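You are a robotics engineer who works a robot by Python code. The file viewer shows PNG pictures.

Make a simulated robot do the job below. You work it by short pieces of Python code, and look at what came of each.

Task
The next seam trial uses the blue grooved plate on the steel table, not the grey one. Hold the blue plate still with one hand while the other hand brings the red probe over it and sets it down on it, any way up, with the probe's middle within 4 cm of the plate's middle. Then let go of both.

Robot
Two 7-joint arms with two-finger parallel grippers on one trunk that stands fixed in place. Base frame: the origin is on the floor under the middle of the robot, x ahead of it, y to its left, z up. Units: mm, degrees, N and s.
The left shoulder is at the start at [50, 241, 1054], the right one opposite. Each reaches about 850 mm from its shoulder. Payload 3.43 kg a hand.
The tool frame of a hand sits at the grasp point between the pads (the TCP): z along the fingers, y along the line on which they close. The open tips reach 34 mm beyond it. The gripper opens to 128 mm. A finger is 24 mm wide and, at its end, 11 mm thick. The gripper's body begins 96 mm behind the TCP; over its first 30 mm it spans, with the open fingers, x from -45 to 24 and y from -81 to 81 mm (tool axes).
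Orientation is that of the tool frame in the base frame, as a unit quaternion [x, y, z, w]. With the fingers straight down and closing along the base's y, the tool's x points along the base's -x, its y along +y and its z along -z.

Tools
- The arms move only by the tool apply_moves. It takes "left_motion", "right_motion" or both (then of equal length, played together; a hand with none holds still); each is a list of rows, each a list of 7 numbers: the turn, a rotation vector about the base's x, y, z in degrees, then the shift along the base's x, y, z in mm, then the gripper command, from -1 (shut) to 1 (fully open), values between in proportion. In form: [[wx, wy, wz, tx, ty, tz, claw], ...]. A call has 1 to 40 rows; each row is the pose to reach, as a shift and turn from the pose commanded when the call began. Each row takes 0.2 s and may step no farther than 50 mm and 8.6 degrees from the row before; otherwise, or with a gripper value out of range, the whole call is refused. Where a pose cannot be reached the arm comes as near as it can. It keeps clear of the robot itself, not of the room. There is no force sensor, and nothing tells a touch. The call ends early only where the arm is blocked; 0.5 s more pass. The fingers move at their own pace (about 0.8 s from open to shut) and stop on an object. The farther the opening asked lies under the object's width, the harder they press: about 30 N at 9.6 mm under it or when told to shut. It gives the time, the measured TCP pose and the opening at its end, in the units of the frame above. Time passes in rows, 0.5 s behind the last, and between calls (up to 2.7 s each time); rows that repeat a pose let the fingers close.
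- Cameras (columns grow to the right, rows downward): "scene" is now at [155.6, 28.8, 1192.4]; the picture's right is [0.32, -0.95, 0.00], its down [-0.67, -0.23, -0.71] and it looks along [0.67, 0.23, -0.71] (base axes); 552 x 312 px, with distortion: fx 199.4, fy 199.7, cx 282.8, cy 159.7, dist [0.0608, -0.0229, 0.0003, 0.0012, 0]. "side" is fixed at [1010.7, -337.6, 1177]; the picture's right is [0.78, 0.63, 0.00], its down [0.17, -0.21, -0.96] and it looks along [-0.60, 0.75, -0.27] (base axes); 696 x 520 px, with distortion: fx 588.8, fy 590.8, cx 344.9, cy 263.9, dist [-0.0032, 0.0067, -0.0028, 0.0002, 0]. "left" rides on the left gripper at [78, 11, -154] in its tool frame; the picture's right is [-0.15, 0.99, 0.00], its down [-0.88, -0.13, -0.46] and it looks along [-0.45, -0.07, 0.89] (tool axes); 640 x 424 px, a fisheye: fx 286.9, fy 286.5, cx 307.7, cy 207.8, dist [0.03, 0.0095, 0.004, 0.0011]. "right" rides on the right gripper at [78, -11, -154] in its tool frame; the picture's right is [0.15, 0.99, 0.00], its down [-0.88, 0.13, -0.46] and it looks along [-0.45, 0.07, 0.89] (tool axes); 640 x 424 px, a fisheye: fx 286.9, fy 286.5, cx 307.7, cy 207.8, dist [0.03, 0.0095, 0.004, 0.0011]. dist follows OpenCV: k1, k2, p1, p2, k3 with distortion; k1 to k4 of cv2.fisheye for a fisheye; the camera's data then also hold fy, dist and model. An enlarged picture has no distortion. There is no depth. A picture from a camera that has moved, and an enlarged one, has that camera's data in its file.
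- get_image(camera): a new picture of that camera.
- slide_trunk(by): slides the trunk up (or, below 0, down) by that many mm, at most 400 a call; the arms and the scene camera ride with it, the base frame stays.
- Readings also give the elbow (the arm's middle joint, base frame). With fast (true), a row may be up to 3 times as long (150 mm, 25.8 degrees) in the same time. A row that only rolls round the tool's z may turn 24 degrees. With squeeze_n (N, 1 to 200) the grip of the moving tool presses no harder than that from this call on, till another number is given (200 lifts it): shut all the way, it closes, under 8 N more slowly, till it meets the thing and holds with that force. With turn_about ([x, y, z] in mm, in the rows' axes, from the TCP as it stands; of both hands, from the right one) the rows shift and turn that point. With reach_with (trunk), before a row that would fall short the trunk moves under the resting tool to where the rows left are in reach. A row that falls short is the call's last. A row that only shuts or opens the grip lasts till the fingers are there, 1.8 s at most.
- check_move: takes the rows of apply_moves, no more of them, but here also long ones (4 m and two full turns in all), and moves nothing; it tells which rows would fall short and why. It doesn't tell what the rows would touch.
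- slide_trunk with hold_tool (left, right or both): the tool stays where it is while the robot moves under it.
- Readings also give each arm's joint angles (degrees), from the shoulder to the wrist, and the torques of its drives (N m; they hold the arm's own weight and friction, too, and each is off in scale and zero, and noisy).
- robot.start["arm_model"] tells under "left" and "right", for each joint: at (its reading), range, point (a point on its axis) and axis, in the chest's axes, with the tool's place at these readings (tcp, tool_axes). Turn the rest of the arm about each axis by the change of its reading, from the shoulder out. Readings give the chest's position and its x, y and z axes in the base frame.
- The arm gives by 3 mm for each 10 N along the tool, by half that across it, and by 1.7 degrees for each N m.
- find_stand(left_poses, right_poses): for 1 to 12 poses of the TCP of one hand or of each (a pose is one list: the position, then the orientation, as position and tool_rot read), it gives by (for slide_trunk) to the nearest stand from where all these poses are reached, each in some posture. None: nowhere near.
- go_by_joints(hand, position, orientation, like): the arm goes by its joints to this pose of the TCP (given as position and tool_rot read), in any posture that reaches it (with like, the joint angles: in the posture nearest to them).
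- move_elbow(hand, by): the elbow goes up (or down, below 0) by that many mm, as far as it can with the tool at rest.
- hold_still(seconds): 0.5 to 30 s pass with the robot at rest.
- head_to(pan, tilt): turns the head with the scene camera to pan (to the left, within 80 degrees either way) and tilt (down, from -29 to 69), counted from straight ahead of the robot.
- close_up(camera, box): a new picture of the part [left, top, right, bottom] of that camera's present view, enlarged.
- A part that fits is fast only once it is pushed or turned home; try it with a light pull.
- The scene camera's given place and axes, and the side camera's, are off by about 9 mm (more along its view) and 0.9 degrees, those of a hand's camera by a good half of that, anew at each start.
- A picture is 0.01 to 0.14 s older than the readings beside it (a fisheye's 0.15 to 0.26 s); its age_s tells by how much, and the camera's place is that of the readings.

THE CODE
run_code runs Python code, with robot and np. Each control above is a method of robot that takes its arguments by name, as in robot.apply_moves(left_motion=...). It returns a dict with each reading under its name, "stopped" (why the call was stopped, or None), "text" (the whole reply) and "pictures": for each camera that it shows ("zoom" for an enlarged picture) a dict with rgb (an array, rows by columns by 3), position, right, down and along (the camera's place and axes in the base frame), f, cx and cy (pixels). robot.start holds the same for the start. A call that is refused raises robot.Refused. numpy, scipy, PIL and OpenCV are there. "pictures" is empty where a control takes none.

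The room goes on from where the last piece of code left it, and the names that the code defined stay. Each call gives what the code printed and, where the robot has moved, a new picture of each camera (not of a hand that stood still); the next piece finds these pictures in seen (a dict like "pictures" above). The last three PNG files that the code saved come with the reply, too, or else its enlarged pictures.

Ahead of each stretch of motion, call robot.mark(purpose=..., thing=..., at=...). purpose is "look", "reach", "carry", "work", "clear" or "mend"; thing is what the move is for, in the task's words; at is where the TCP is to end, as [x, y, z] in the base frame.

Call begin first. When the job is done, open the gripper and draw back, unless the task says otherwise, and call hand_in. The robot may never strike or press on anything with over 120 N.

Request:
begin()

```text
The code runs in /workdir/runs/start0.
time_s: 0.0
left_position: [358.1, 405.6, 1094.1]
left_tool_rot: [-0.003, 1.0, 0.0, 0.001]
left_finger_gap: 128.0
left_joint angles: [-1.7, 129.8, 20.8, 94.1, 132.0, -101.4, 16.9]
left_joint torques: [5.74, 7.07, 5.14, -3.23, -0.11, 0.11, 0.01]
left_elbow: [76.0, 476.9, 1257.1]
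right_position: [439.7, -23.9, 1027.0]
right_tool_rot: [0.001, 1.0, 0.0, 0.0]
right_finger_gap: 128.0
right_joint angles: [116.4, 13.2, -87.3, 80.1, -65.7, 102.4, -109.7]
right_joint torques: [8.69, 1.88, 2.26, -1.15, -0.13, 0.06, 0.22]
right_elbow: [323.6, -290.9, 1192.8]
trunk travel left (down, up): [-225.0, 176.0]
chest position: [-1.0, 0.8, 1052.9]
chest axes: [[1.0, 0.0004, 0.0], [-0.0004, 1.0, 0.0], [0.0, 0.0, 1.0]]
head pan, tilt: [18.6, 45.1]
at 0 s; pictures: scene, right, left, side
```

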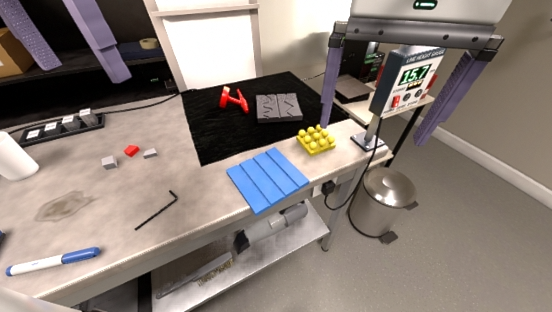

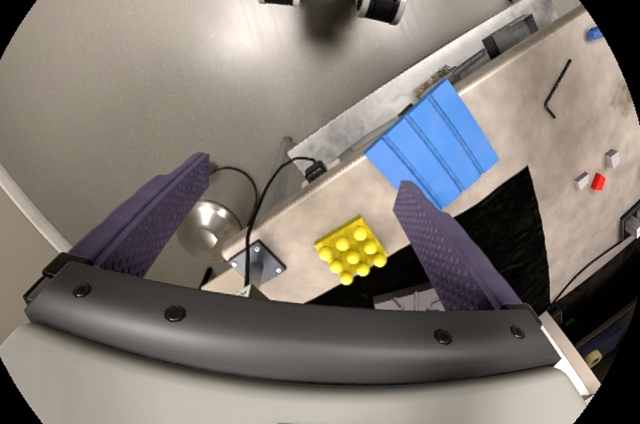

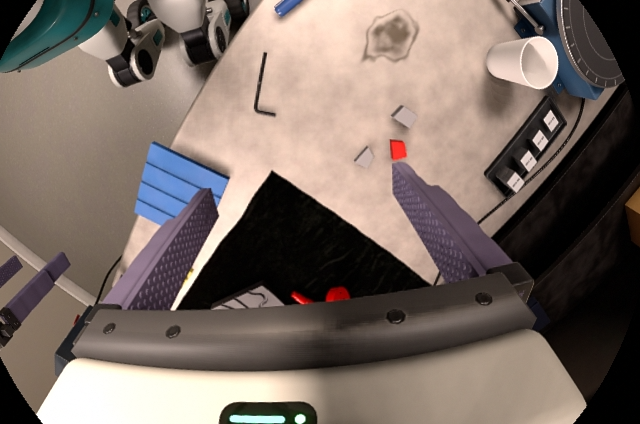

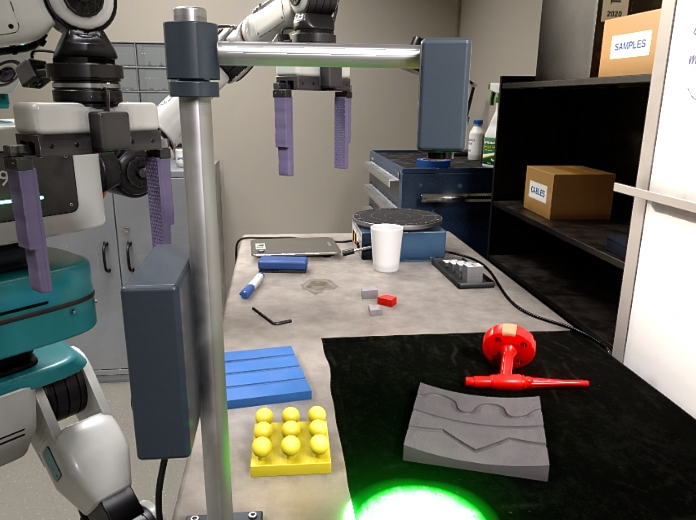

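```python
import numpy as np, cv2
from PIL import Image
s=robot.start
print(s.keys())
for k,p in s['pictures'].items():
    print(k,{a:(b if a!='rgb' else b.shape) for a,b in p.items()})
print(s['arm_model'])
z1=robot.close_up(camera='side',box=[440,300,620,430])
z2=robot.close_up(camera='scene',box=[200,70,280,130])
z3=robot.close_up(camera='scene',box=[215,130,325,220])
for i,z in enumerate([z1,z2,z3]):
    p=z['pictures']['zoom']; print({a:(b if a!='rgb' else b.shape) for a,b in p.items()})
    Image.fromarray(p['rgb']).save(f'z{i}.png')
```

```text
dict_keys(['stopped', 'text', 'time_s', 'left_position', 'left_tool_rot', 'left_finger_gap', 'left_joint angles', 'left_joint torques', 'left_elbow', 'right_position', 'right_tool_rot', 'right_finger_gap', 'right_joint angles', 'right_joint torques', 'right_elbow', 'trunk travel left (down, up)', 'chest position', 'chest axes', 'head pan, tilt', 'pictures', 'arm_model'])
scene {'position': array([ 155.6,   28.8, 1192.4]), 'right': array([ 0.3192, -0.9477,  0.    ]), 'down': array([-0.6708, -0.226 , -0.7064]), 'along': array([ 0.6694,  0.2255, -0.7078]), 'f': 199.4, 'cx': 282.8, 'cy': 159.7, 'fy': 199.7, 'dist': array([ 0.0608, -0.0229,  0.0003,  0.0012,  0.    ]), 'model': 'radial', 'age_s': 0.044, 'rgb': (312, 552, 3)}
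right {'position': array([ 362.9,  -35.3, 1181.3]), 'right': array([-0.1491,  0.9888,  0.0016]), 'down': array([0.8803, 0.1321, 0.4557]), 'along': array([ 0.4504,  0.0693, -0.8902]), 'f': 286.9, 'cx': 307.7, 'cy': 207.8, 'fy': 286.5, 'dist': array([0.03  , 0.0095, 0.004 , 0.0011]), 'model': 'fisheye', 'age_s': 0.233, 'rgb': (424, 640, 3)}
left {'position': array([ 280.2,  417.8, 1248. ]), 'right': array([ 0.1425,  0.9898, -0.0011]), 'down': array([ 0.8801, -0.1262,  0.4577]), 'along': array([ 0.4529, -0.0661, -0.8891]), 'f': 286.9, 'cx': 307.7, 'cy': 207.8, 'fy': 286.5, 'dist': array([0.03  , 0.0095, 0.004 , 0.0011]), 'model': 'fisheye', 'age_s': 0.243, 'rgb': (424, 640, 3)}
side {'position': array([1010.7, -337.6, 1177. ]), 'right': array([0.7804, 0.6252, 0.    ]), 'down': array([ 0.1683, -0.21  , -0.9631]), 'along': array([-0.6022,  0.7516, -0.2691]), 'f': 588.8, 'cx': 344.9, 'cy': 263.9, 'fy': 590.8, 'dist': array([-0.0032,  0.0067, -0.0028,  0.0002,  0.    ]), 'model': 'radial', 'age_s': 0.019, 'rgb': (520, 696, 3)}
{'left': {'at': [-1.67, 129.79, 20.82, 94.05, 132.02, -101.39, 16.85], 'range': [[-66.0, 170.0], [-23.0, 147.0], [-147.0, 147.0], [2.0, 144.0], [-164.0, 164.0], [-115.0, 115.0], [-172.0, 172.0]], 'point': [[50.0, 176.8, 0.0], [50.0, 241.2, 0.0], [51.7, 312.6, 59.5], [74.6, 474.8, 203.2], [166.4, 462.8, 235.5], [357.9, 405.4, 276.4], [358.0, 405.4, 221.4]], 'axis': [[0.0, -1.0, 0.0], [0.9996, 0.0, -0.0291], [-0.0186, -0.7684, -0.6397], [0.3345, 0.5982, -0.7282], [-0.9386, 0.2812, -0.2001], [-0.2871, -0.9579, 0.0005], [-0.0023, 0.0012, 1.0]], 'slides': [False, False, False, False, False, False, False], 'tcp': [358.4, 405.2, 40.4], 'tool_axes': [[-1.0, -0.0029, -0.0023], [-0.0029, 1.0, -0.0012], [0.0023, -0.0012, -1.0]]}, 'right': {'at': [116.44, 13.16, -87.26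, 80.08, -65.68, 102.42, -109.74], 'range': [[-66.0, 170.0], [-23.0, 147.0], [-147.0, 147.0], [2.0, 144.0], [-164.0, 164.0], [-115.0, 115.0], [-172.0, 172.0]], 'point': [[50.0, -176.7, 0.0], [50.0, -241.1, 0.0], [131.1, -262.3, 40.3], [323.9, -292.3, 137.3], [372.1, -211.9, 166.1], [439.4, -24.4, 210.3], [439.4, -24.3, 155.3]], 'axis': [[0.0, -1.0, 0.0], [0.4453, 0.0, -0.8954], [0.8719, -0.2276, 0.4336], [-0.4545, -0.0466, 0.8895], [0.3297, 0.9189, 0.2166], [-0.9412, 0.3378, -0.0003], [0.0008, 0.0014, -1.0]], 'slides': [False, False, False, False, False, False, False], 'tcp': [439.6, -24.1, -25.7], 'tool_axes': [[-1.0, 0.0001, -0.0008], [0.0001, 1.0, 0.0014], [0.0008, 0.0014, -1.0]]}}
{'position': array([1010.7, -337.6, 1177. ]), 'right': array([0.7804, 0.6252, 0.    ]), 'down': array([ 0.1683, -0.21  , -0.9631]), 'along': array([-0.6022,  0.7516, -0.2691]), 'f': 2272.2, 'cx': -367.3, 'cy': -132.0, 'age_s': 0.019, 'rgb': (517, 696, 3)}
{'position': array([ 155.6,   28.8, 1192.4]), 'right': array([ 0.3192, -0.9477,  0.    ]), 'down': array([-0.6708, -0.226 , -0.7064]), 'along': array([ 0.6694,  0.2255, -0.7078]), 'f': 1058.2, 'cx': 501.0, 'cy': 470.1, 'age_s': 0.044, 'rgb': (315, 552, 3)}
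{'position': array([ 155.6,   28.8, 1192.4]), 'right': array([ 0.3192, -0.9477,  0.    ]), 'down': array([-0.6708, -0.226 , -0.7064]), 'along': array([ 0.6694,  0.2255, -0.7078]), 'f': 701.2, 'cx': 320.4, 'cy': 104.0, 'age_s': 0.044, 'rgb': (315, 552, 3)}
at 0 s; pictures: z0.png, z1.png, z2.png
```

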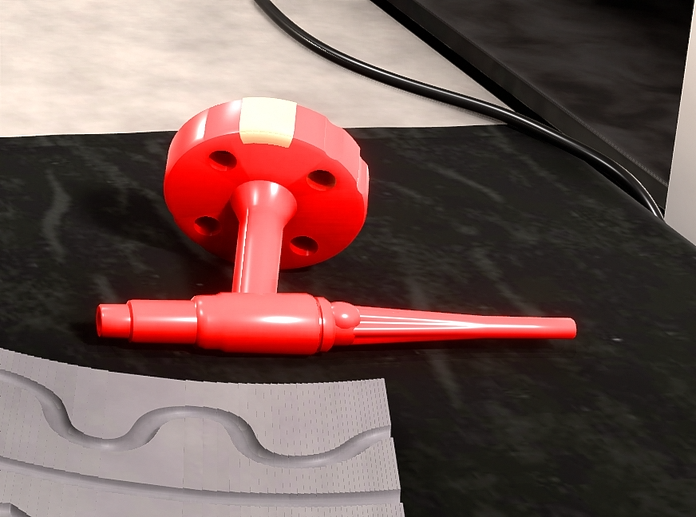

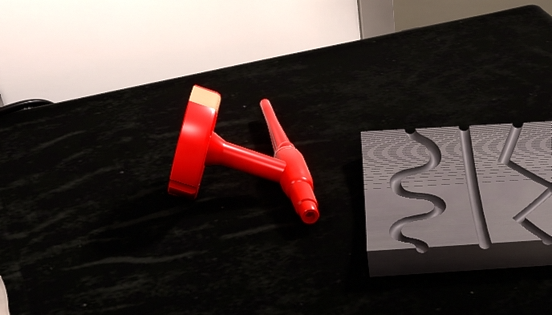

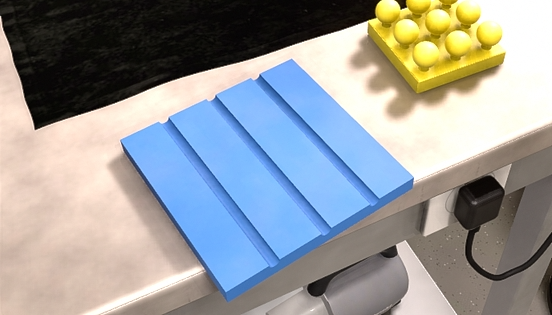

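```python
Z={'side_probe':z1['pictures']['zoom'],'scene_probe':z2['pictures']['zoom'],'scene_plate':z3['pictures']['zoom']}
def cu(name,cam,box):
    p=robot.close_up(camera=cam,box=box)['pictures']['zoom']; Z[name]=p
    print(name,{a:(np.round(b,3) if a!='rgb' else b.shape) for a,b in p.items() if a!='model'})
    Image.fromarray(p['rgb']).save(name+'.png'); return p
cu('side_plate','side',[190,325,350,445])
cu('right_plate','right',[345,60,525,230])
cu('left_plate','left',[115,120,255,240])
```

```text
side_plate {'position': array([1010.7, -337.6, 1177. ]), 'right': array([0.78 , 0.625, 0.   ]), 'down': array([ 0.168, -0.21 , -0.963]), 'along': array([-0.602,  0.752, -0.269]), 'f': np.float64(2532.2), 'cx': np.float64(670.7), 'cy': np.float64(-262.1), 'age_s': np.float64(0.019), 'rgb': (517, 696, 3)}
right_plate {'position': array([ 362.9,  -35.3, 1181.3]), 'right': array([-0.149,  0.989,  0.002]), 'down': array([0.88 , 0.132, 0.456]), 'along': array([ 0.45 ,  0.069, -0.89 ]), 'f': np.float64(723.1), 'cx': np.float64(-94.8), 'cy': np.float64(536.0), 'age_s': np.float64(0.233), 'rgb': (640, 640, 3)}
left_plate {'position': array([ 280.2,  417.8, 1248. ]), 'right': array([ 0.142,  0.99 , -0.001]), 'down': array([ 0.88 , -0.126,  0.458]), 'along': array([ 0.453, -0.066, -0.889]), 'f': np.float64(1034.3), 'cx': np.float64(832.5), 'cy': np.float64(442.0), 'age_s': np.float64(0.243), 'rgb': (640, 640, 3)}
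at 0 s; pictures: side_plate.png, right_plate.png, left_plate.png
```

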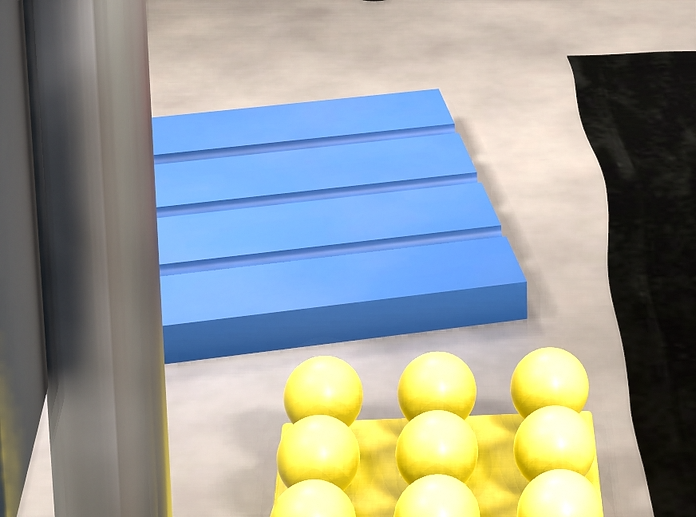

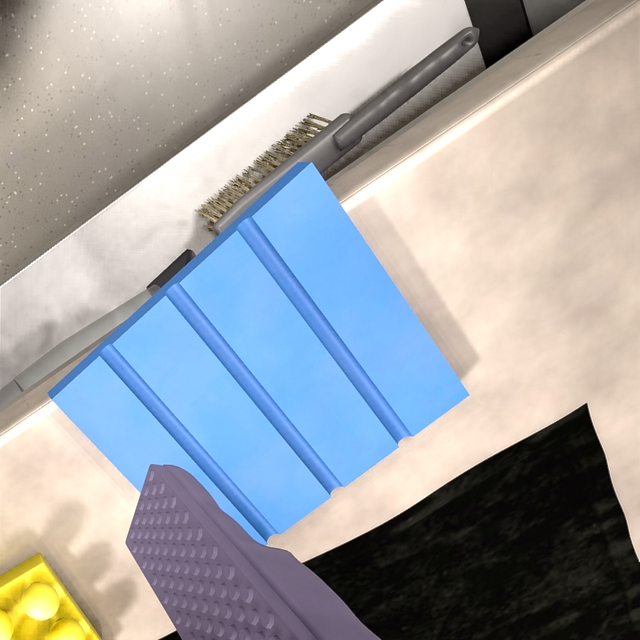

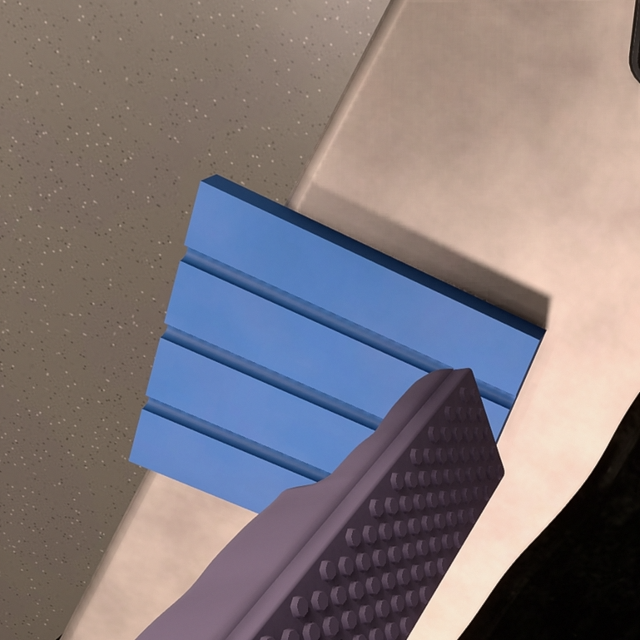

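```python
def ray(p,u,v):
    if 'dist' in p and p.get('dist') is not None:
        K=np.array([[p['f'],0,p['cx']],[0,p['fy'],p['cy']],[0,0,1.]])
        pts=np.array([[[u,v]]],float)
        if p['model']=='fisheye': x,y=cv2.fisheye.undistortPoints(pts,K,np.array(p['dist']))[0,0]
        else: x,y=cv2.undistortPoints(pts,K,np.array(p['dist']))[0,0]
    else: x,y=(u-p['cx'])/p['f'],(v-p['cy'])/p['f']
    d=p['along']+x*p['right']+y*p['down']
    return np.array(p['position'],float),d/np.linalg.norm(d)
def proj(p,P):
    P=np.atleast_2d(P)-p['position']
    c=np.stack([P@p['right'],P@p['down'],P@p['along']],1)
    if 'dist' in p and p.get('dist') is not None:
        K=np.array([[p['f'],0,p['cx']],[0,p['fy'],p['cy']],[0,0,1.]])
        if p['model']=='fisheye': return cv2.fisheye.projectPoints(c[None].astype(float),np.zeros(3),np.zeros(3),K,np.array(p['dist']))[0].reshape(-1,2)
        return cv2.projectPoints(c.astype(float),np.zeros(3),np.zeros(3),K,np.array(p['dist']))[0].reshape(-1,2)
    return np.stack([p['cx']+p['f']*c[:,0]/c[:,2],p['cy']+p['f']*c[:,1]/c[:,2]],1)
def tri(obs):
    A=np.zeros((3,3));b=np.zeros(3);R=[]
    for p,u,v in obs:
        if isinstance(p,str): p=Z[p]
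        o,d=ray(p,u,v);M=np.eye(3)-np.outer(d,d);A+=M;b+=M@o;R.append((o,M))
    X=np.linalg.solve(A,b)
    return X.round(1),[round(float(np.linalg.norm(M@(X-o))),1) for o,M in R]
def onz(p,u,v,z):
    if isinstance(p,str): p=Z[p]
    o,d=ray(p,u,v);return (o+d*(z-o[2])/d[2]).round(1)
obs={'A':[('scene_plate',225,292),('right_plate',315,163),('left_plate',201,182)],
'B':[('scene_plate',413,178),('right_plate',50,396),('left_plate',129,462)],
'C':[('scene_plate',292,59),('side_plate',527,282)],
'D':[('scene_plate',121,141),('right_plate',469,395),('side_plate',439,89),('left_plate',541,338)]}
for k,o in obs.items(): print(k,tri(o))
print('tip',tri([('scene_probe',265,101),('side_probe',575,328)]))
print('butt',tri([('scene_probe',311,215),('side_probe',100,322)]))
print('tape',tri([('scene_probe',205,96),('side_probe',268,119)]))
print('neck',tri([('scene_probe',213,148),('side_probe',263,200)]))
print('matcorner',tri([('scene_plate',35,129),('right_plate',587,404),('side_plate',567,56)]))
```

```text
A (array([338.3, 147. , 823.1]), [2.6, 4.7, 3.2])
B (array([458.1,  59.4, 821.7]), [5.6, 6.3, 2.7])
C (array([545.9, 180.3, 816.9]), [6.5, 6.5])
D (array([425.7, 266. , 818.3]), [4.5, 2.7, 5.9, 3.4])
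tip (array([818.2, 436.2, 816.1]), [9.2, 9.2])
butt (array([687.3, 334.8, 815.5]), [7.9, 7.9])
tape (array([709.9, 413.2, 873.6]), [8.2, 8.2])
neck (array([709.3, 415.3, 839.1]), [6.6, 6.6])
matcorner (array([421.6, 340.1, 806.3]), [5.8, 1.8, 6.5])
at 0 s; pictures: none, as the robot has not moved
```

```python
cu('scene_gauge','scene',[300,10,500,170])
cu('side_rf','side',[0,120,200,310])
cu('side_lf','side',[240,60,400,190])
```

```text
scene_gauge {'position': array([ 155.6,   28.8, 1192.4]), 'right': array([ 0.319, -0.948,  0.   ]), 'down': array([-0.671, -0.226, -0.706]), 'along': array([ 0.669,  0.226, -0.708]), 'f': np.float64(402.0), 'cx': np.float64(49.1), 'cy': np.float64(293.7), 'age_s': np.float64(0.044), 'rgb': (315, 552, 3)}
side_rf {'position': array([1010.7, -337.6, 1177. ]), 'right': array([0.78 , 0.625, 0.   ]), 'down': array([ 0.168, -0.21 , -0.963]), 'along': array([-0.602,  0.752, -0.269]), 'f': np.float64(1605.7), 'cx': np.float64(969.4), 'cy': np.float64(390.1), 'age_s': np.float64(0.019), 'rgb': (517, 696, 3)}
side_lf {'position': array([1010.7, -337.6, 1177. ]), 'right': array([0.78 , 0.625, 0.   ]), 'down': array([ 0.168, -0.21 , -0.963]), 'along': array([-0.602,  0.752, -0.269]), 'f': np.float64(2357.9), 'cx': np.float64(447.7), 'cy': np.float64(811.6), 'age_s': np.float64(0.019), 'rgb': (517, 696, 3)}
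at 0 s; pictures: scene_gauge.png, side_rf.png, side_lf.png
```

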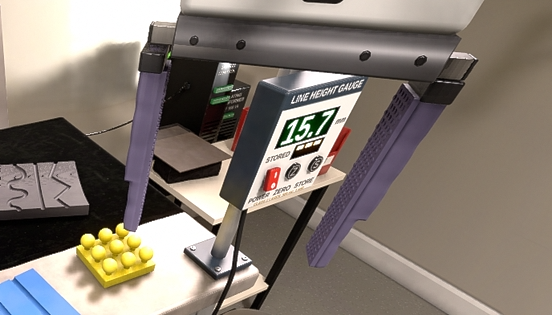

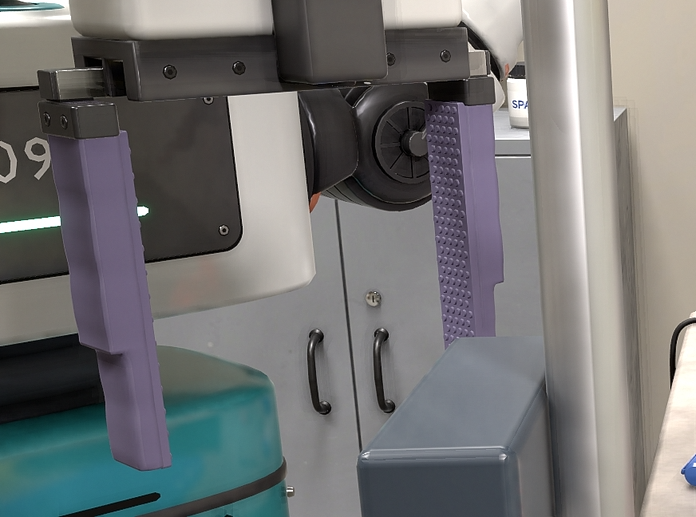

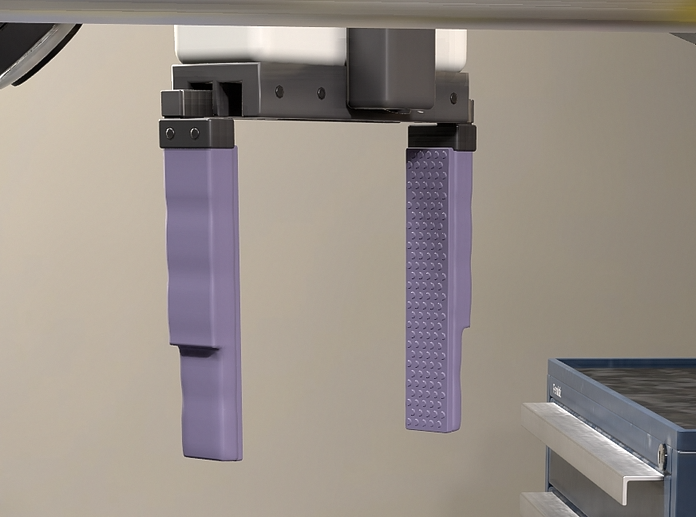

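```python
cu('scene_small','scene',[85,130,205,240])
cu('side_small','side',[230,265,410,345])
cu('left_small','left',[240,40,430,200])
```

```text
scene_small {'position': array([ 155.6,   28.8, 1192.4]), 'right': array([ 0.319, -0.948,  0.   ]), 'down': array([-0.671, -0.226, -0.706]), 'along': array([ 0.669,  0.226, -0.708]), 'f': np.float64(578.9), 'cx': np.float64(664.9), 'cy': np.float64(85.3), 'age_s': np.float64(0.044), 'rgb': (315, 552, 3)}
side_small {'position': array([1010.7, -337.6, 1177. ]), 'right': array([0.78 , 0.625, 0.   ]), 'down': array([ 0.168, -0.21 , -0.963]), 'along': array([-0.602,  0.752, -0.269]), 'f': np.float64(2274.3), 'cx': np.float64(444.2), 'cy': np.float64(100.1), 'age_s': np.float64(0.019), 'rgb': (517, 696, 3)}
left_small {'position': array([ 280.2,  417.8, 1248. ]), 'right': array([ 0.142,  0.99 , -0.001]), 'down': array([ 0.88 , -0.126,  0.458]), 'along': array([ 0.453, -0.066, -0.889]), 'f': np.float64(825.2), 'cx': np.float64(221.4), 'cy': np.float64(618.6), 'age_s': np.float64(0.243), 'rgb': (640, 640, 3)}
at 0 s; pictures: scene_small.png, side_small.png, left_small.png
```

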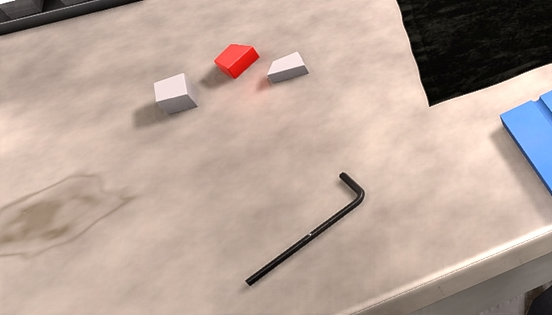

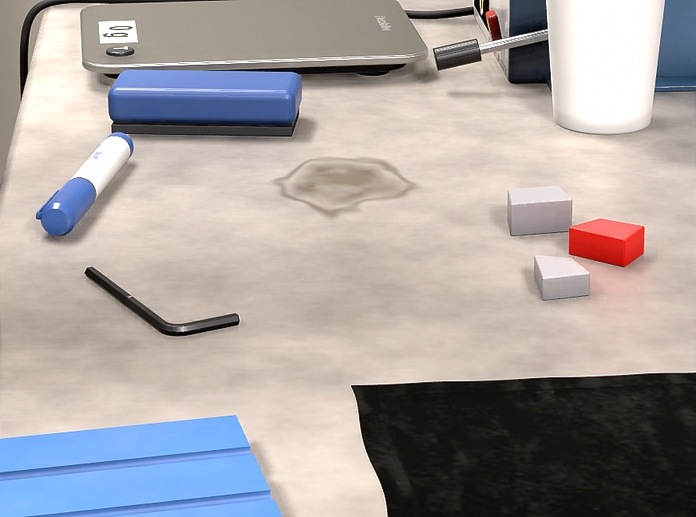

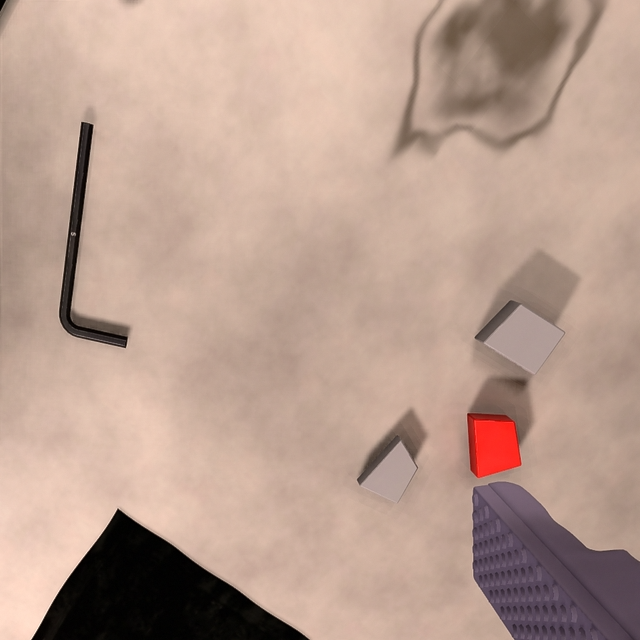

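```python
cu('right_small','right',[520,45,640,205])
cu('right_yellow','right',[215,200,405,300])
cu('scene_yellow','scene',[250,80,345,165])
```

```text
right_small {'position': array([ 362.9,  -35.3, 1181.3]), 'right': array([-0.149,  0.989,  0.002]), 'down': array([0.88 , 0.132, 0.456]), 'along': array([ 0.45 ,  0.069, -0.89 ]), 'f': np.float64(300.1), 'cx': np.float64(-3.6), 'cy': np.float64(643.3), 'age_s': np.float64(0.233), 'rgb': (640, 640, 3)}
right_yellow {'position': array([ 362.9,  -35.3, 1181.3]), 'right': array([-0.149,  0.989,  0.002]), 'down': array([0.88 , 0.132, 0.456]), 'along': array([ 0.45 ,  0.069, -0.89 ]), 'f': np.float64(903.8), 'cx': np.float64(311.6), 'cy': np.float64(176.7), 'age_s': np.float64(0.233), 'rgb': (640, 640, 3)}
scene_yellow {'position': array([ 155.6,   28.8, 1192.4]), 'right': array([ 0.319, -0.948,  0.   ]), 'down': array([-0.671, -0.226, -0.706]), 'along': array([ 0.669,  0.226, -0.708]), 'f': np.float64(745.8), 'cx': np.float64(221.7), 'cy': np.float64(294.8), 'age_s': np.float64(0.044), 'rgb': (315, 552, 3)}
at 0 s; pictures: right_small.png, right_yellow.png, scene_yellow.png
```

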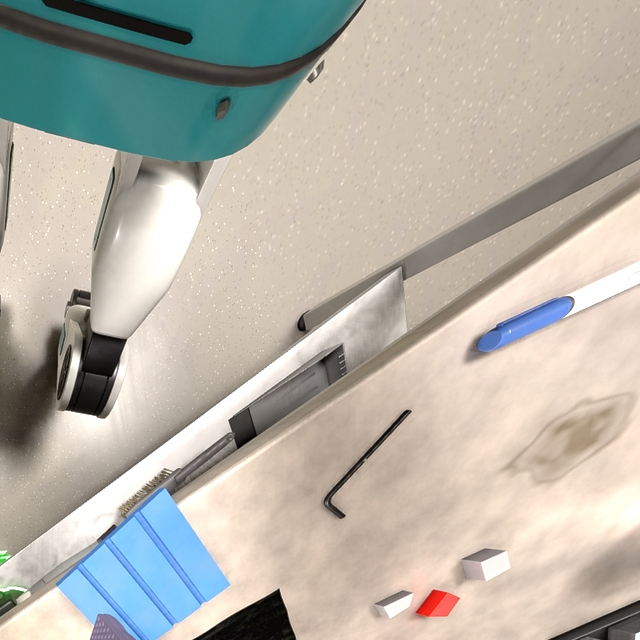

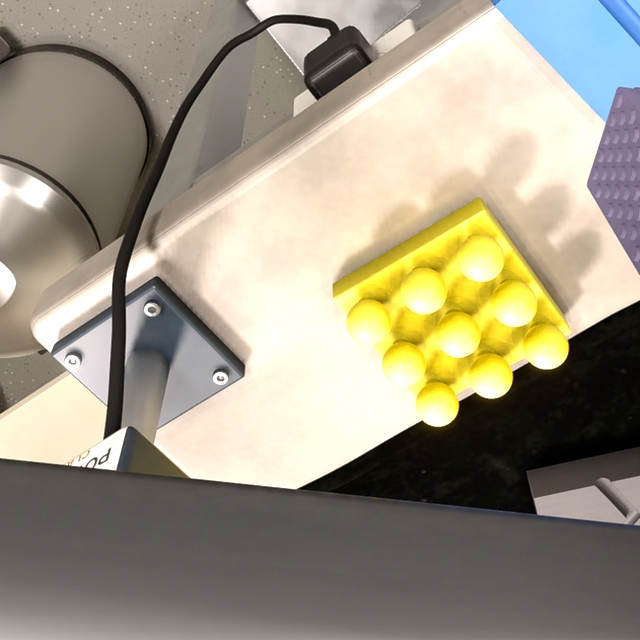

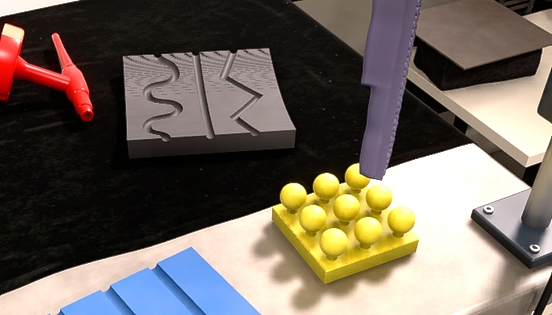

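```python
cu('side_yellow','side',[180,390,360,520])
cu('side_grey','side',[390,360,570,495])
cu('scene_lf','scene',[0,0,160,100])
```

```text
side_yellow {'position': array([1010.7, -337.6, 1177. ]), 'right': array([0.78 , 0.625, 0.   ]), 'down': array([ 0.168, -0.21 , -0.963]), 'along': array([-0.602,  0.752, -0.269]), 'f': np.float64(2270.1), 'cx': np.float64(637.7), 'cy': np.float64(-478.5), 'age_s': np.float64(0.019), 'rgb': (517, 696, 3)}
side_grey {'position': array([1010.7, -337.6, 1177. ]), 'right': array([0.78 , 0.625, 0.   ]), 'down': array([ 0.168, -0.21 , -0.963]), 'along': array([-0.602,  0.752, -0.269]), 'f': np.float64(2247.3), 'cx': np.float64(-168.8), 'cy': np.float64(-366.1), 'age_s': np.float64(0.019), 'rgb': (517, 696, 3)}
scene_lf {'position': array([ 155.6,   28.8, 1192.4]), 'right': array([ 0.319, -0.948,  0.   ]), 'down': array([-0.671, -0.226, -0.706]), 'along': array([ 0.669,  0.226, -0.708]), 'f': np.float64(608.5), 'cx': np.float64(877.4), 'cy': np.float64(490.1), 'age_s': np.float64(0.044), 'rgb': (315, 552, 3)}
at 0 s; pictures: side_yellow.png, side_grey.png, scene_lf.png
```

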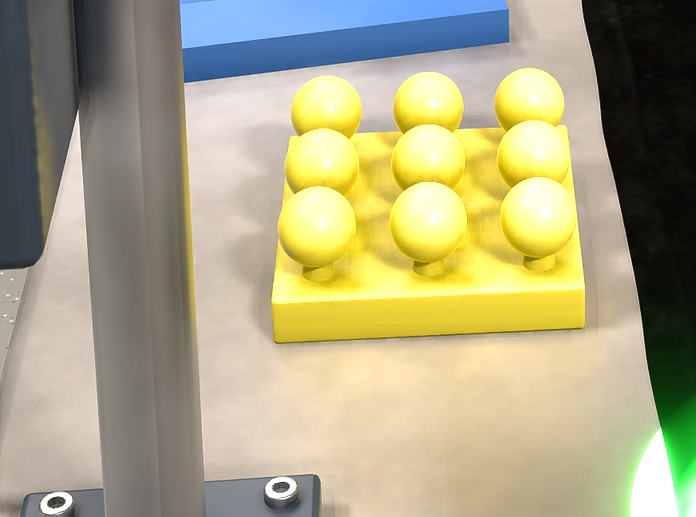

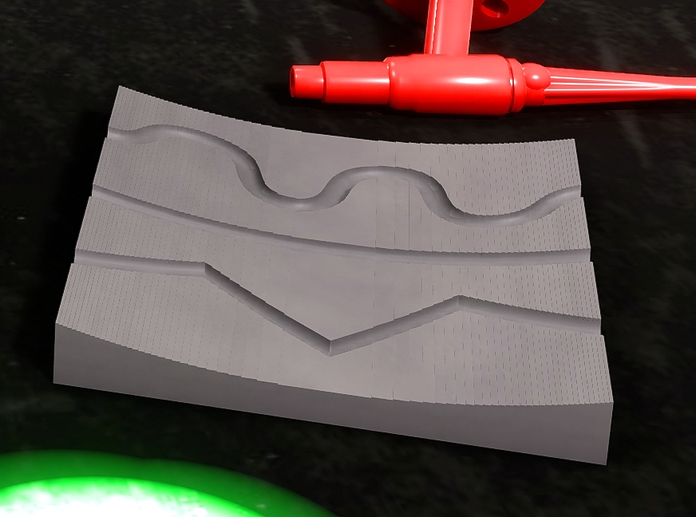

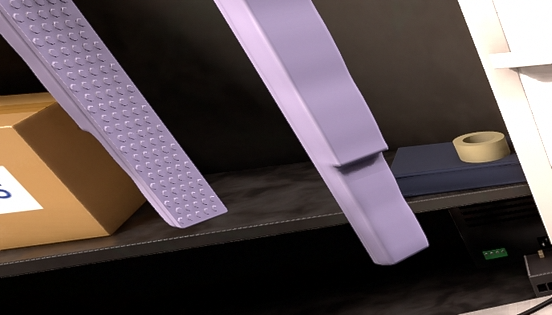

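```python
from scipy.spatial.transform import Rotation as Rot
from scipy.optimize import least_squares
def T(r,h): return np.array(r[h+'_position'],float),Rot.from_quat(r[h+'_tool_rot'])
def tp(r,h,v): p,R=T(r,h); return p+R.apply(v)
known=[('scene_lf',202.5,219,tp(s,'left',[0,64,34])),('scene_lf',407,256,tp(s,'left',[0,-74,34])),
('side_lf',427,431,tp(s,'left',[0,64,34])),('side_lf',203,459,tp(s,'left',[0,-74,34])),
('side_rf',126.5,464.5,tp(s,'right',[0,-74,34])),('side_rf',171,465,tp(s,'right',[-11,-64,34])),
('scene_yellow',381,179,tp(s,'right',[11,64,34])),('scene_gauge',310,265,tp(s,'right',[0,-64,34])),
('right_plate',138.5,502,tp(s,'right',[0,64,34])),('left_plate',487,421,tp(s,'left',[0,-64,34])),('left_small',473,531,tp(s,'left',[0,64,34]))]
for n,u,v,P in known: print(n,(u,v),proj(Z[n],P).round(1))
F=dict(obs)
F.update({
'tip':[('scene_probe',265,101),('side_probe',574,328)],
'butt':[('scene_probe',311,215),('side_probe',100,322)],
'tape':[('scene_probe',205,96),('side_probe',268,119)],
'mat':[('scene_plate',35,129),('right_plate',587,404),('side_plate',567,56),('left_small',118,509)],
'hex1':[('scene_small',248,283),('side_small',88,270),('left_small',87,123),('right_small',409,411)],
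'hex2':[('scene_small',342,175),('side_small',239,319),('left_small',126,342),('right_small',343,517)],
'stain':[('scene_small',135,195),('side_small',332,218),('left_small',393,156)],
'y1':[('scene_yellow',334,242),('side_yellow',326,110),('right_yellow',481,258)],
'y3':[('scene_yellow',401,219),('side_yellow',317,225),('right_yellow',368,321)],
'y5':[('scene_yellow',346,207),('side_yellow',428,161),('right_yellow',457,333)],
'y7':[('scene_yellow',293,196),('side_yellow',529,102),('right_yellow',546,346)],
'g1':[('scene_yellow',127,141),('side_grey',120,86)],
'g2':[('scene_yellow',295,129),('side_grey',56,321)],
'g3':[('scene_yellow',270,48),('side_grey',613,402)],
'g4':[('scene_yellow',123,55),('side_grey',574,139)],
'sc1':[('scene_yellow',489,210),('side_yellow',281,489),('right_yellow',220,378)],
'sc2':[('scene_yellow',535,248),('side_yellow',57,503),('right_yellow',152,309)],
'Cb':[('side_plate',527,319)],
})
del F['Cb']
cams=['scene','side','left','right']
def adj(p,x):
    R=Rot.from_rotvec(np.radians(x[3:6]));q=dict(p)
    q['position']=np.array(p['position'])+x[:3]
    for k in('right','down','along'): q[k]=R.apply(p[k])
    return q
names=list(F)
X0=np.array([tri(F[k])[0] for k in names])
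def res(x):
    C={c:x[6*i:6*i+6] for i,c in enumerate(cams)};X=x[24:].reshape(-1,3);r=[]
    ZZ={n:adj(Z[n],C[n.split('_')[0]]) for n in Z}
    for k,P in zip(names,X):
        for n,u,v in F[k]: r+=list((proj(ZZ[n],P)[0]-[u,v])/1.5)
    for n,u,v,P in known:
        sg=ZZ[n]['f']*1.5/np.linalg.norm(P-ZZ[n]['position'])
        r+=list((proj(ZZ[n],P)[0]-[u,v])/sg)
    for c in cams:
        k=1 if c in('scene','side') else .55
        r+=list(C[c][:3]/(6*k))+list(C[c][3:]/(.6*k))
    zs=X[:4,2]; r+=list((zs-zs.mean())/.3)
    r.append((X[names.index('hex1'),2]-X[names.index('stain'),2]-2.5)/1)
    r.append((X[names.index('mat'),2]-X[names.index('stain'),2]-1)/1)
    return np.array(r)
sol=least_squares(res,np.r_[np.zeros(24),X0.ravel()],loss='soft_l1')
print(np.sqrt(np.mean(res(sol.x)**2)),np.abs(res(sol.x)).max())
CAL={c:sol.x[6*i:6*i+6] for i,c in enumerate(cams)}
for c in cams: print(c,CAL[c].round(2))
PT=dict(zip(names,sol.x[24:].reshape(-1,3)))
for k in names: print(k,PT[k].round(1))
ZA={n:adj(Z[n],CAL[n.split('_')[0]]) for n in Z}
for a,b in ['AB','BC','CD','DA']: print(a,b,np.linalg.norm(PT[a]-PT[b]).round(1))
```

```text
scene_lf (202.5, 219) [[222.9 227.4]]
scene_lf (407, 256) [[423.5 263. ]]
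side_lf (427, 431) [[436.6 430.2]]
side_lf (203, 459) [[217.5 461.4]]
side_rf (126.5, 464.5) [[141.2 476.2]]
side_rf (171, 465) [[183.9 475.4]]
scene_yellow (381, 179) [[396.4 192.1]]
scene_gauge (310, 265) [[314.4 263. ]]
right_plate (138.5, 502) [[124.  507.7]]
left_plate (487, 421) [[513.4 405. ]]
left_small (473, 531) [[481.  517.9]]
0.6680477654197194 3.5082968671589456
scene [ 0.97 -1.18  0.4  -0.53  0.48 -0.5 ]
side [ 4.24  0.28  0.09  0.43 -0.52 -0.  ]
left [-1.25  2.16 -2.96  0.1   0.02  0.22]
right [  6.68   1.7  -11.42   0.21  -0.13  -0.05]
A [342.2 146.2 812.3]
B [462.9  57.1 812.2]
C [551.3 178.9 812.3]
D [430.1 267.  812.1]
tip [824.5 432.  813.6]
butt [693.8 332.2 812. ]
tape [716.5 410.  870.5]
mat [427.6 340.  801. ]
hex1 [241.4 362.3 802.7]
hex2 [339.4 362.7 802.2]
stain [273.7 502.5 800.4]
y1 [572.4  74.7 828.8]
y3 [614.   31.4 828.8]
y5 [614.7  73.8 828.7]
y7 [615.5 116.4 828.9]
g1 [656.2 276.1 820.3]
g2 [718.9 140.4 821. ]
g3 [854.9 201.7 822. ]
g4 [792.  338.  821.6]
sc1 [669.5 -33.4 813.2]
sc2 [632.8 -69.8 813.2]
A B 150.1
B C 150.5
C D 149.8
D A 149.4
at 0 s; pictures: none, as the robot has not moved
```

```python
E=[onz(ZA['left_plate'],u,v,798) for u,v in [(289,204),(390,0),(146,470),(60,635)]]
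print(E)
E=np.array(E)[:,:2]; c=E.mean(0); d=np.linalg.svd(E-c)[2][0]; d=d*np.sign(d[0]); nin=np.array([-d[1],d[0]])
print('edge',c,d,nin,np.degrees(np.arctan2(nin[1],nin[0])),(E-c)@nin)
for k in 'ABCD': print(k,((PT[k][:2]-c)@nin).round(1),((PT[k][:2]-c)@d).round(1))
edge_c,edge_d,edge_n=c,d,nin
for u,v in [(345,200),(640,8),(330,178),(595,0)]:
    print([((onz(ZA['right_plate'],u,v,z)[:2]-c)@nin).round(1) for z in(800,780,770,760)])
print('C bottom', ray(ZA['side_plate'],527,319))
o,dd=ray(ZA['side_plate'],527,319);t=np.linalg.norm(PT['C'][:2]-o[:2])/np.linalg.norm(dd[:2]);print(o+dd*t)
PC=np.mean([PT[k] for k in 'ABCD'],0);print('centre',PC)
# probe
for n,o in {'neck':[('scene_probe',213,148),('side_probe',263,197)],'junc':[('scene_probe',291,172),('side_probe',254,323)]}.items():
    print(n,tri([(ZA[a],u,v) for a,u,v in o]))
S0={k:adj(p,CAL[k]) for k,p in s['pictures'].items()}
# gauge
col=(PT['sc1']+0); print('col',onz(ZA['right_yellow'],146,368,810))
print('green',onz(S0['side'],420,520,801))
cu('scene_probe2','scene',[212,78,256,118]);cu('side_probe2','side',[455,315,600,400]);cu('left_probe','left',[275,270,365,320])
```

```text
[array([358.6, 170.7, 798. ]), array([286. , 241.3, 798. ]), array([474.9,  51.4, 798. ]), array([564.3, -38.7, 798. ])]
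edge [420.95  106.175] [ 0.70382198 -0.71037639] [0.71037639 0.70382198] 44.73445221412581 [ 1.12214545 -0.76134856 -0.22704281 -0.13375409]
A -27.8 -83.8
B -4.7 64.4
C 143.8 40.1
D 119.7 -107.8
[np.float64(-0.6), np.float64(6.6), np.float64(10.2), np.float64(13.9)]
[np.float64(1.6), np.float64(9.0), np.float64(12.7), np.float64(16.4)]
[np.float64(-13.7), np.float64(-7.1), np.float64(-3.8), np.float64(-0.5)]
[np.float64(-12.5), np.float64(-5.9), np.float64(-2.6), np.float64(0.7)]
C bottom (array([1014.94317042, -337.32283805, 1177.08894676]), array([-0.58719532,  0.65363684, -0.47745214]))
[551.22339501 178.86711926 800.03553659]
centre [446.63470083 162.29439632 812.24382313]
neck (array([715.5, 412.2, 836.7]), [2.0, 2.0])
junc (array([736. , 366.6, 813. ]), [0.9, 0.9])
col [671.8 -70.6 810. ]
green [783.3  70.9 801. ]
scene_probe2 {'position': array([ 155.6,   28.8, 1192.4]), 'right': array([ 0.319, -0.948,  0.   ]), 'down': array([-0.671, -0.226, -0.706]), 'along': array([ 0.669,  0.226, -0.708]), 'f': np.float64(1589.5), 'cx': np.float64(661.7), 'cy': np.float64(643.6), 'age_s': np.float64(0.044), 'rgb': (315, 552, 3)}
side_probe2 {'position': array([1010.7, -337.6, 1177. ]), 'right': array([0.78 , 0.625, 0.   ]), 'down': array([ 0.168, -0.21 , -0.963]), 'along': array([-0.602,  0.752, -0.269]), 'f': np.float64(2820.5), 'cx': np.float64(-527.8), 'cy': np.float64(-190.1), 'age_s': np.float64(0.019), 'rgb': (517, 696, 3)}
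left_probe {'position': array([ 280.2,  417.8, 1248. ]), 'right': array([ 0.142,  0.99 , -0.001]), 'down': array([ 0.88 , -0.126,  0.458]), 'along': array([ 0.453, -0.066, -0.889]), 'f': np.float64(1925.4), 'cx': np.float64(231.2), 'cy': np.float64(-292.6), 'age_s': np.float64(0.243), 'rgb': (640, 640, 3)}
at 0 s; pictures: scene_probe2.png, side_probe2.png, left_probe.png
```

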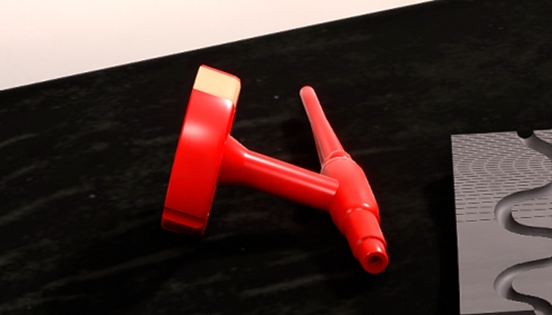

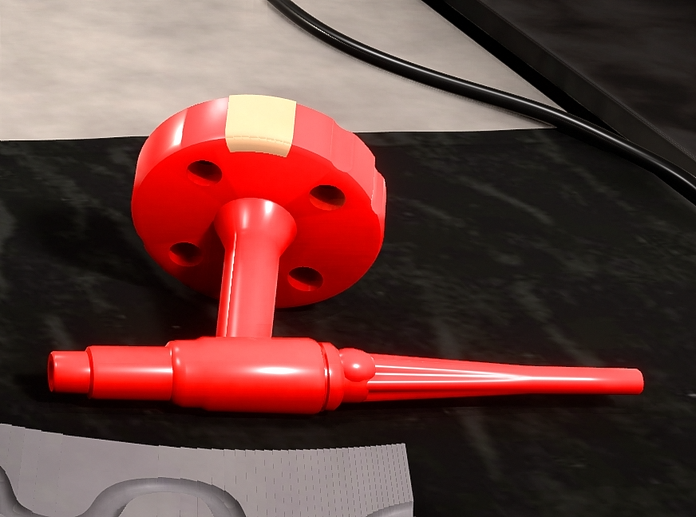

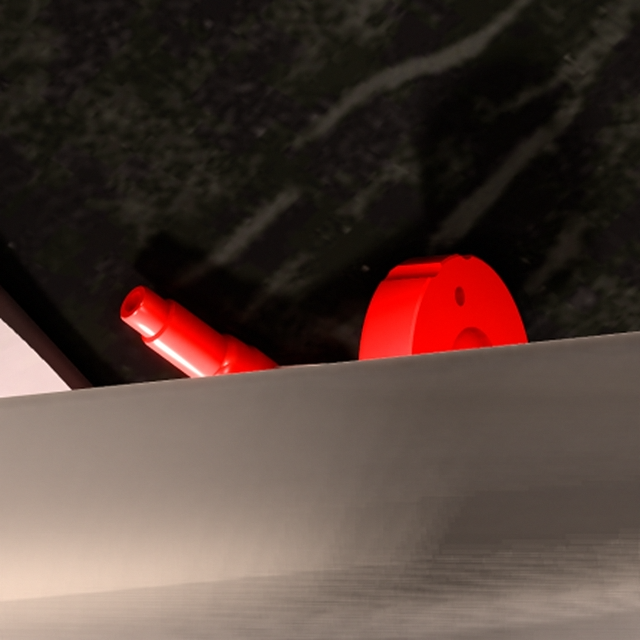

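```python
for n in ['scene_probe2','side_probe2','left_probe']: ZA[n]=adj(Z[n],CAL[n.split('_')[0]])
def redmask(im):
    im=im.astype(int);r,g,b=im[...,0],im[...,1],im[...,2]
    m=((r>90)&(r>1.6*g)&(r>1.6*b))|((r>235)&(r-b>45))
    m=cv2.morphologyEx(m.astype(np.uint8),cv2.MORPH_CLOSE,np.ones((7,7),np.uint8))
    cs,_=cv2.findContours(m,cv2.RETR_EXTERNAL,cv2.CHAIN_APPROX_NONE);o=np.zeros_like(m)
    for c_ in cs:
        if cv2.contourArea(c_)>500: cv2.drawContours(o,[c_],-1,1,-1)
    return o
def circ(c,a,r,n=28):
    a=a/np.linalg.norm(a);u=np.cross(a,[0.1,0.2,1]);u/=np.linalg.norm(u);v=np.cross(a,u);t=np.linspace(0,2*np.pi,n,endpoint=False)
    return c+r*(np.outer(np.cos(t),u)+np.outer(np.sin(t),v))
def parts(x):
    butt,tip,Dc=x[0:3],x[3:6],x[6:9];tj,Rd,th,rs=x[9:13]
    L=np.linalg.norm(tip-butt);a=(tip-butt)/L;J=butt+a*tj;sx=(Dc-J)/np.linalg.norm(Dc-J)
    fr=lambda p,q,ax,r1,r2:np.r_[circ(p,ax,r1),circ(q,ax,r2)]
    return [fr(butt,butt+a*11,a,6,6),fr(butt+a*11,butt+a*34,a,7.5,7.5),fr(butt+a*34,butt+a*78,a,10,10),fr(butt+a*78,butt+a*135,a,7.5,3.6),fr(butt+a*135,tip,a,3.6,3.6),
      fr(J,Dc,sx,rs,rs),fr(Dc-sx*th/2,Dc+sx*th/2,sx,Rd,Rd),fr(Dc-sx*(th/2+7),Dc-sx*th/2,sx,rs,rs+3.5)]
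def render(p,x,ss=2):
    h,w=p['rgb'].shape[:2];m=np.zeros((h*ss,w*ss),np.uint8)
    for P in parts(x):
        q=(proj(p,P)+.5)*ss-.5;hull=cv2.convexHull(q.astype(np.float32))
        cv2.fillConvexPoly(m,(hull[:,0]*16).astype(np.int32),255,cv2.LINE_AA,4)
    return cv2.resize(m,(w,h),interpolation=cv2.INTER_AREA)/255.
views=['scene_probe2','side_probe2']
M={n:cv2.GaussianBlur(redmask(ZA[n]['rgb']).astype(float),(0,0),3) for n in views}
def rs_(x): return np.concatenate([(cv2.GaussianBlur(render(ZA[n],x),(0,0),3)-M[n])[::3,::3].ravel() for n in views])
def gn(f,x,st,it=15):
    x=x.copy()
    for i in range(it):
        r=f(x);J=np.stack([(f(x+st*e)-f(x-st*e))/(2*st) for e in np.eye(len(x))],1)
        dx=np.linalg.solve(J.T@J+np.eye(len(x))*.05,-J.T@r);x+=np.clip(dx,-3,3)
    return x,float(f(x)@f(x))
x0=np.r_[PT['butt'],PT['tip'],[711,422,838],54,35,16,8]
xp,e=gn(rs_,x0,.3);print(xp.round(1),e)
def overlay(p,x,fn):
    im=p['rgb'].copy();cs,_=cv2.findContours((render(p,x)>.5).astype(np.uint8),cv2.RETR_LIST,cv2.CHAIN_APPROX_NONE);cv2.drawContours(im,cs,-1,(0,255,0),1);Image.fromarray(im).save(fn)
for n in views+['left_probe']: overlay(ZA[n],xp,'o_'+n+'.png')
a=(xp[3:6]-xp[:3]);a/=np.linalg.norm(a);J=xp[:3]+a*xp[9];sx=xp[6:9]-J;print(J,np.linalg.norm(sx),sx/np.linalg.norm(sx),a,np.degrees(np.arccos(a@sx/np.linalg.norm(sx))))
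```

```text
[693.5 332.9 812.9 823.6 432.2 813.3 712.8 422.7 839.6  51.3  35.8  16.5
   7.4] 247.85130739936602
[734.26007563 364.0108506  812.99529338] 67.88546593356112 [-0.31539507  0.86410424  0.39223693] [0.79478603 0.60688401 0.00263798] 74.05144319438347
at 0 s; pictures: o_scene_probe2.png, o_side_probe2.png, o_left_probe.png
```

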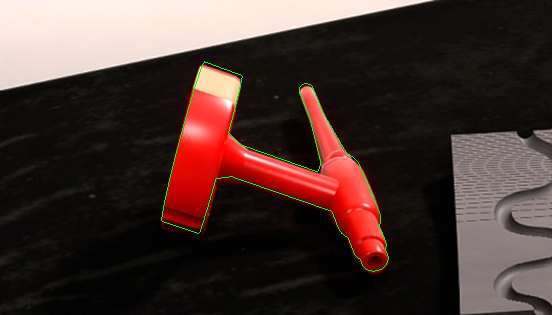

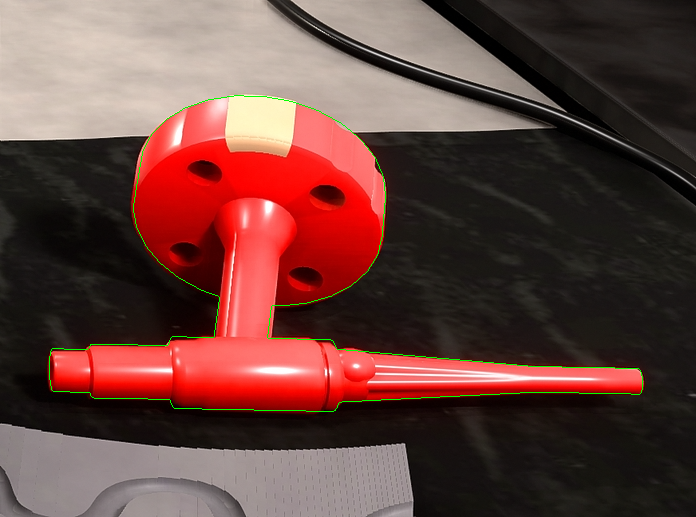

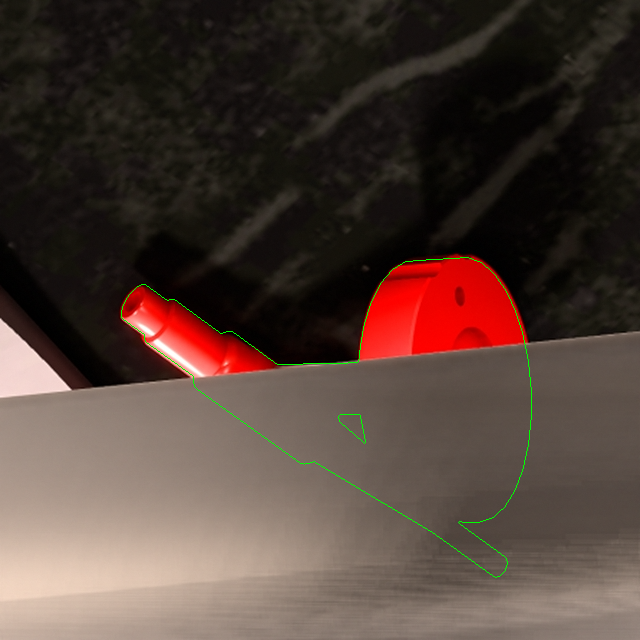

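```python
def frame(y,z):
    z=np.array(z,float);z/=np.linalg.norm(z);y=np.array(y,float);y-=z*(y@z);y/=np.linalg.norm(y)
    return Rot.from_matrix(np.stack([np.cross(y,z),y,z],1))
def row(p0,R0,p,R,g): return [*np.degrees((R*R0.inv()).as_rotvec()),*(np.array(p)-p0),g]
def G(w): return w/64.-1
def probe_grasp(x,phi,rtip=15):
    a=(x[3:6]-x[:3]);a/=np.linalg.norm(a);J=x[:3]+a*x[9];Dc=x[6:9];sx=(Dc-J)/np.linalg.norm(Dc-J)
    e=np.cross(sx,[0,0,1]);e/=np.linalg.norm(e);up=np.cross(e,sx)
    z=-np.cos(np.radians(phi))*up+np.sin(np.radians(phi))*e
    return Dc-(34+rtip)*z,frame(sx,z)
def plate_grasp(az,dd=-68,gap=4,z=806.1):
    zt=np.array([np.cos(np.radians(az)),np.sin(np.radians(az)),0]);R=frame([0,0,1],zt)
    lead=12*abs(R.apply([1,0,0])[:2]@edge_n)
    tip=edge_c+edge_d*dd-edge_n*(gap+lead)
    return np.r_[tip,z]-34*zt,R
pL0,RL0=T(s,'left');pR0,RR0=T(s,'right')
from scipy.spatial.transform import Slerp
def lin(p0,R0,p1,R1,n):
    sl=Slerp([0,1],Rot.concatenate([R0,R1]));return [(p0+(p1-p0)*t,sl(t)) for t in np.linspace(0,1,n+1)[1:]]
for az in (45,54,63,72):
    p,R=plate_grasp(az);pre=p-R.apply([0,0,60])
    path=lin(pR0,RR0,pre,R,12)+[(p,R)]
    r=robot.check_move(right_motion=[row(pR0,RR0,a,b,0) for a,b in path]);print(az,p.round(1),r['text'])
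for phi in (25,30,40):
    p,R=probe_grasp(xp,phi);pre=p-R.apply([0,0,70])
    path=lin(pL0,RL0,pre,R,10)+[(p,R),(p+[0,0,50],R)]
    r=robot.check_move(left_motion=[row(pL0,RL0,a,b,0) for a,b in path]);print(phi,p.round(1),r['text'])
print(r.keys())
```

```text
45 [346.2 127.6 806.1] right hand would fall short: row 8, 9, 10, 11, 12, 13 (row 8: joint 4 at its end (1 is at the shoulder); short by 5.0 mm and 2.0 degrees; the last pose is in reach with the trunk moved by -100.0 mm; with reach_with the robot looks for a place from which the rows are in reach)
54 [348.9 122.8 806.1] right hand would fall short: row 12, 13 (row 12: the arm would meet the robot's body; short by 15.0 mm and 5.0 degrees; another posture of the arm reaches the last pose; with reach_with the robot looks for a place from which the rows are in reach)
63 [352.1 118.7 806.1] every row is in reach
72 [355.8 115.5 806.1] every row is in reach
25 [699.4 399.2 880.5] left hand would fall short: row 9, 10, 11, 12 (row 9: joint 1, 2 at its end (1 is at the shoulder); short by 17.0 mm and 2.0 degrees; another posture of the arm reaches the last pose; with reach_with the robot looks for a place from which the rows are in reach)
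30 [695.5 398.6 878.7] left hand would fall short: row 10, 11, 12 (row 10: joint 1, 2 at its end (1 is at the shoulder); short by 25.0 mm and 3.0 degrees; another posture of the arm reaches the last pose; with reach_with the robot looks for a place from which the rows are in reach)
40 [688.3 398.  874.2] left hand would fall short: row 11 (row 11: joint 1, 2 at its end (1 is at the shoulder); short by 24.0 mm and 0.0 degrees; another posture of the arm reaches the last pose; with reach_with the robot looks for a place from which the rows are in reach)
dict_keys(['stopped', 'text', 'left hand would fall short', 'pictures'])
at 0 s; pictures: scene, side
```

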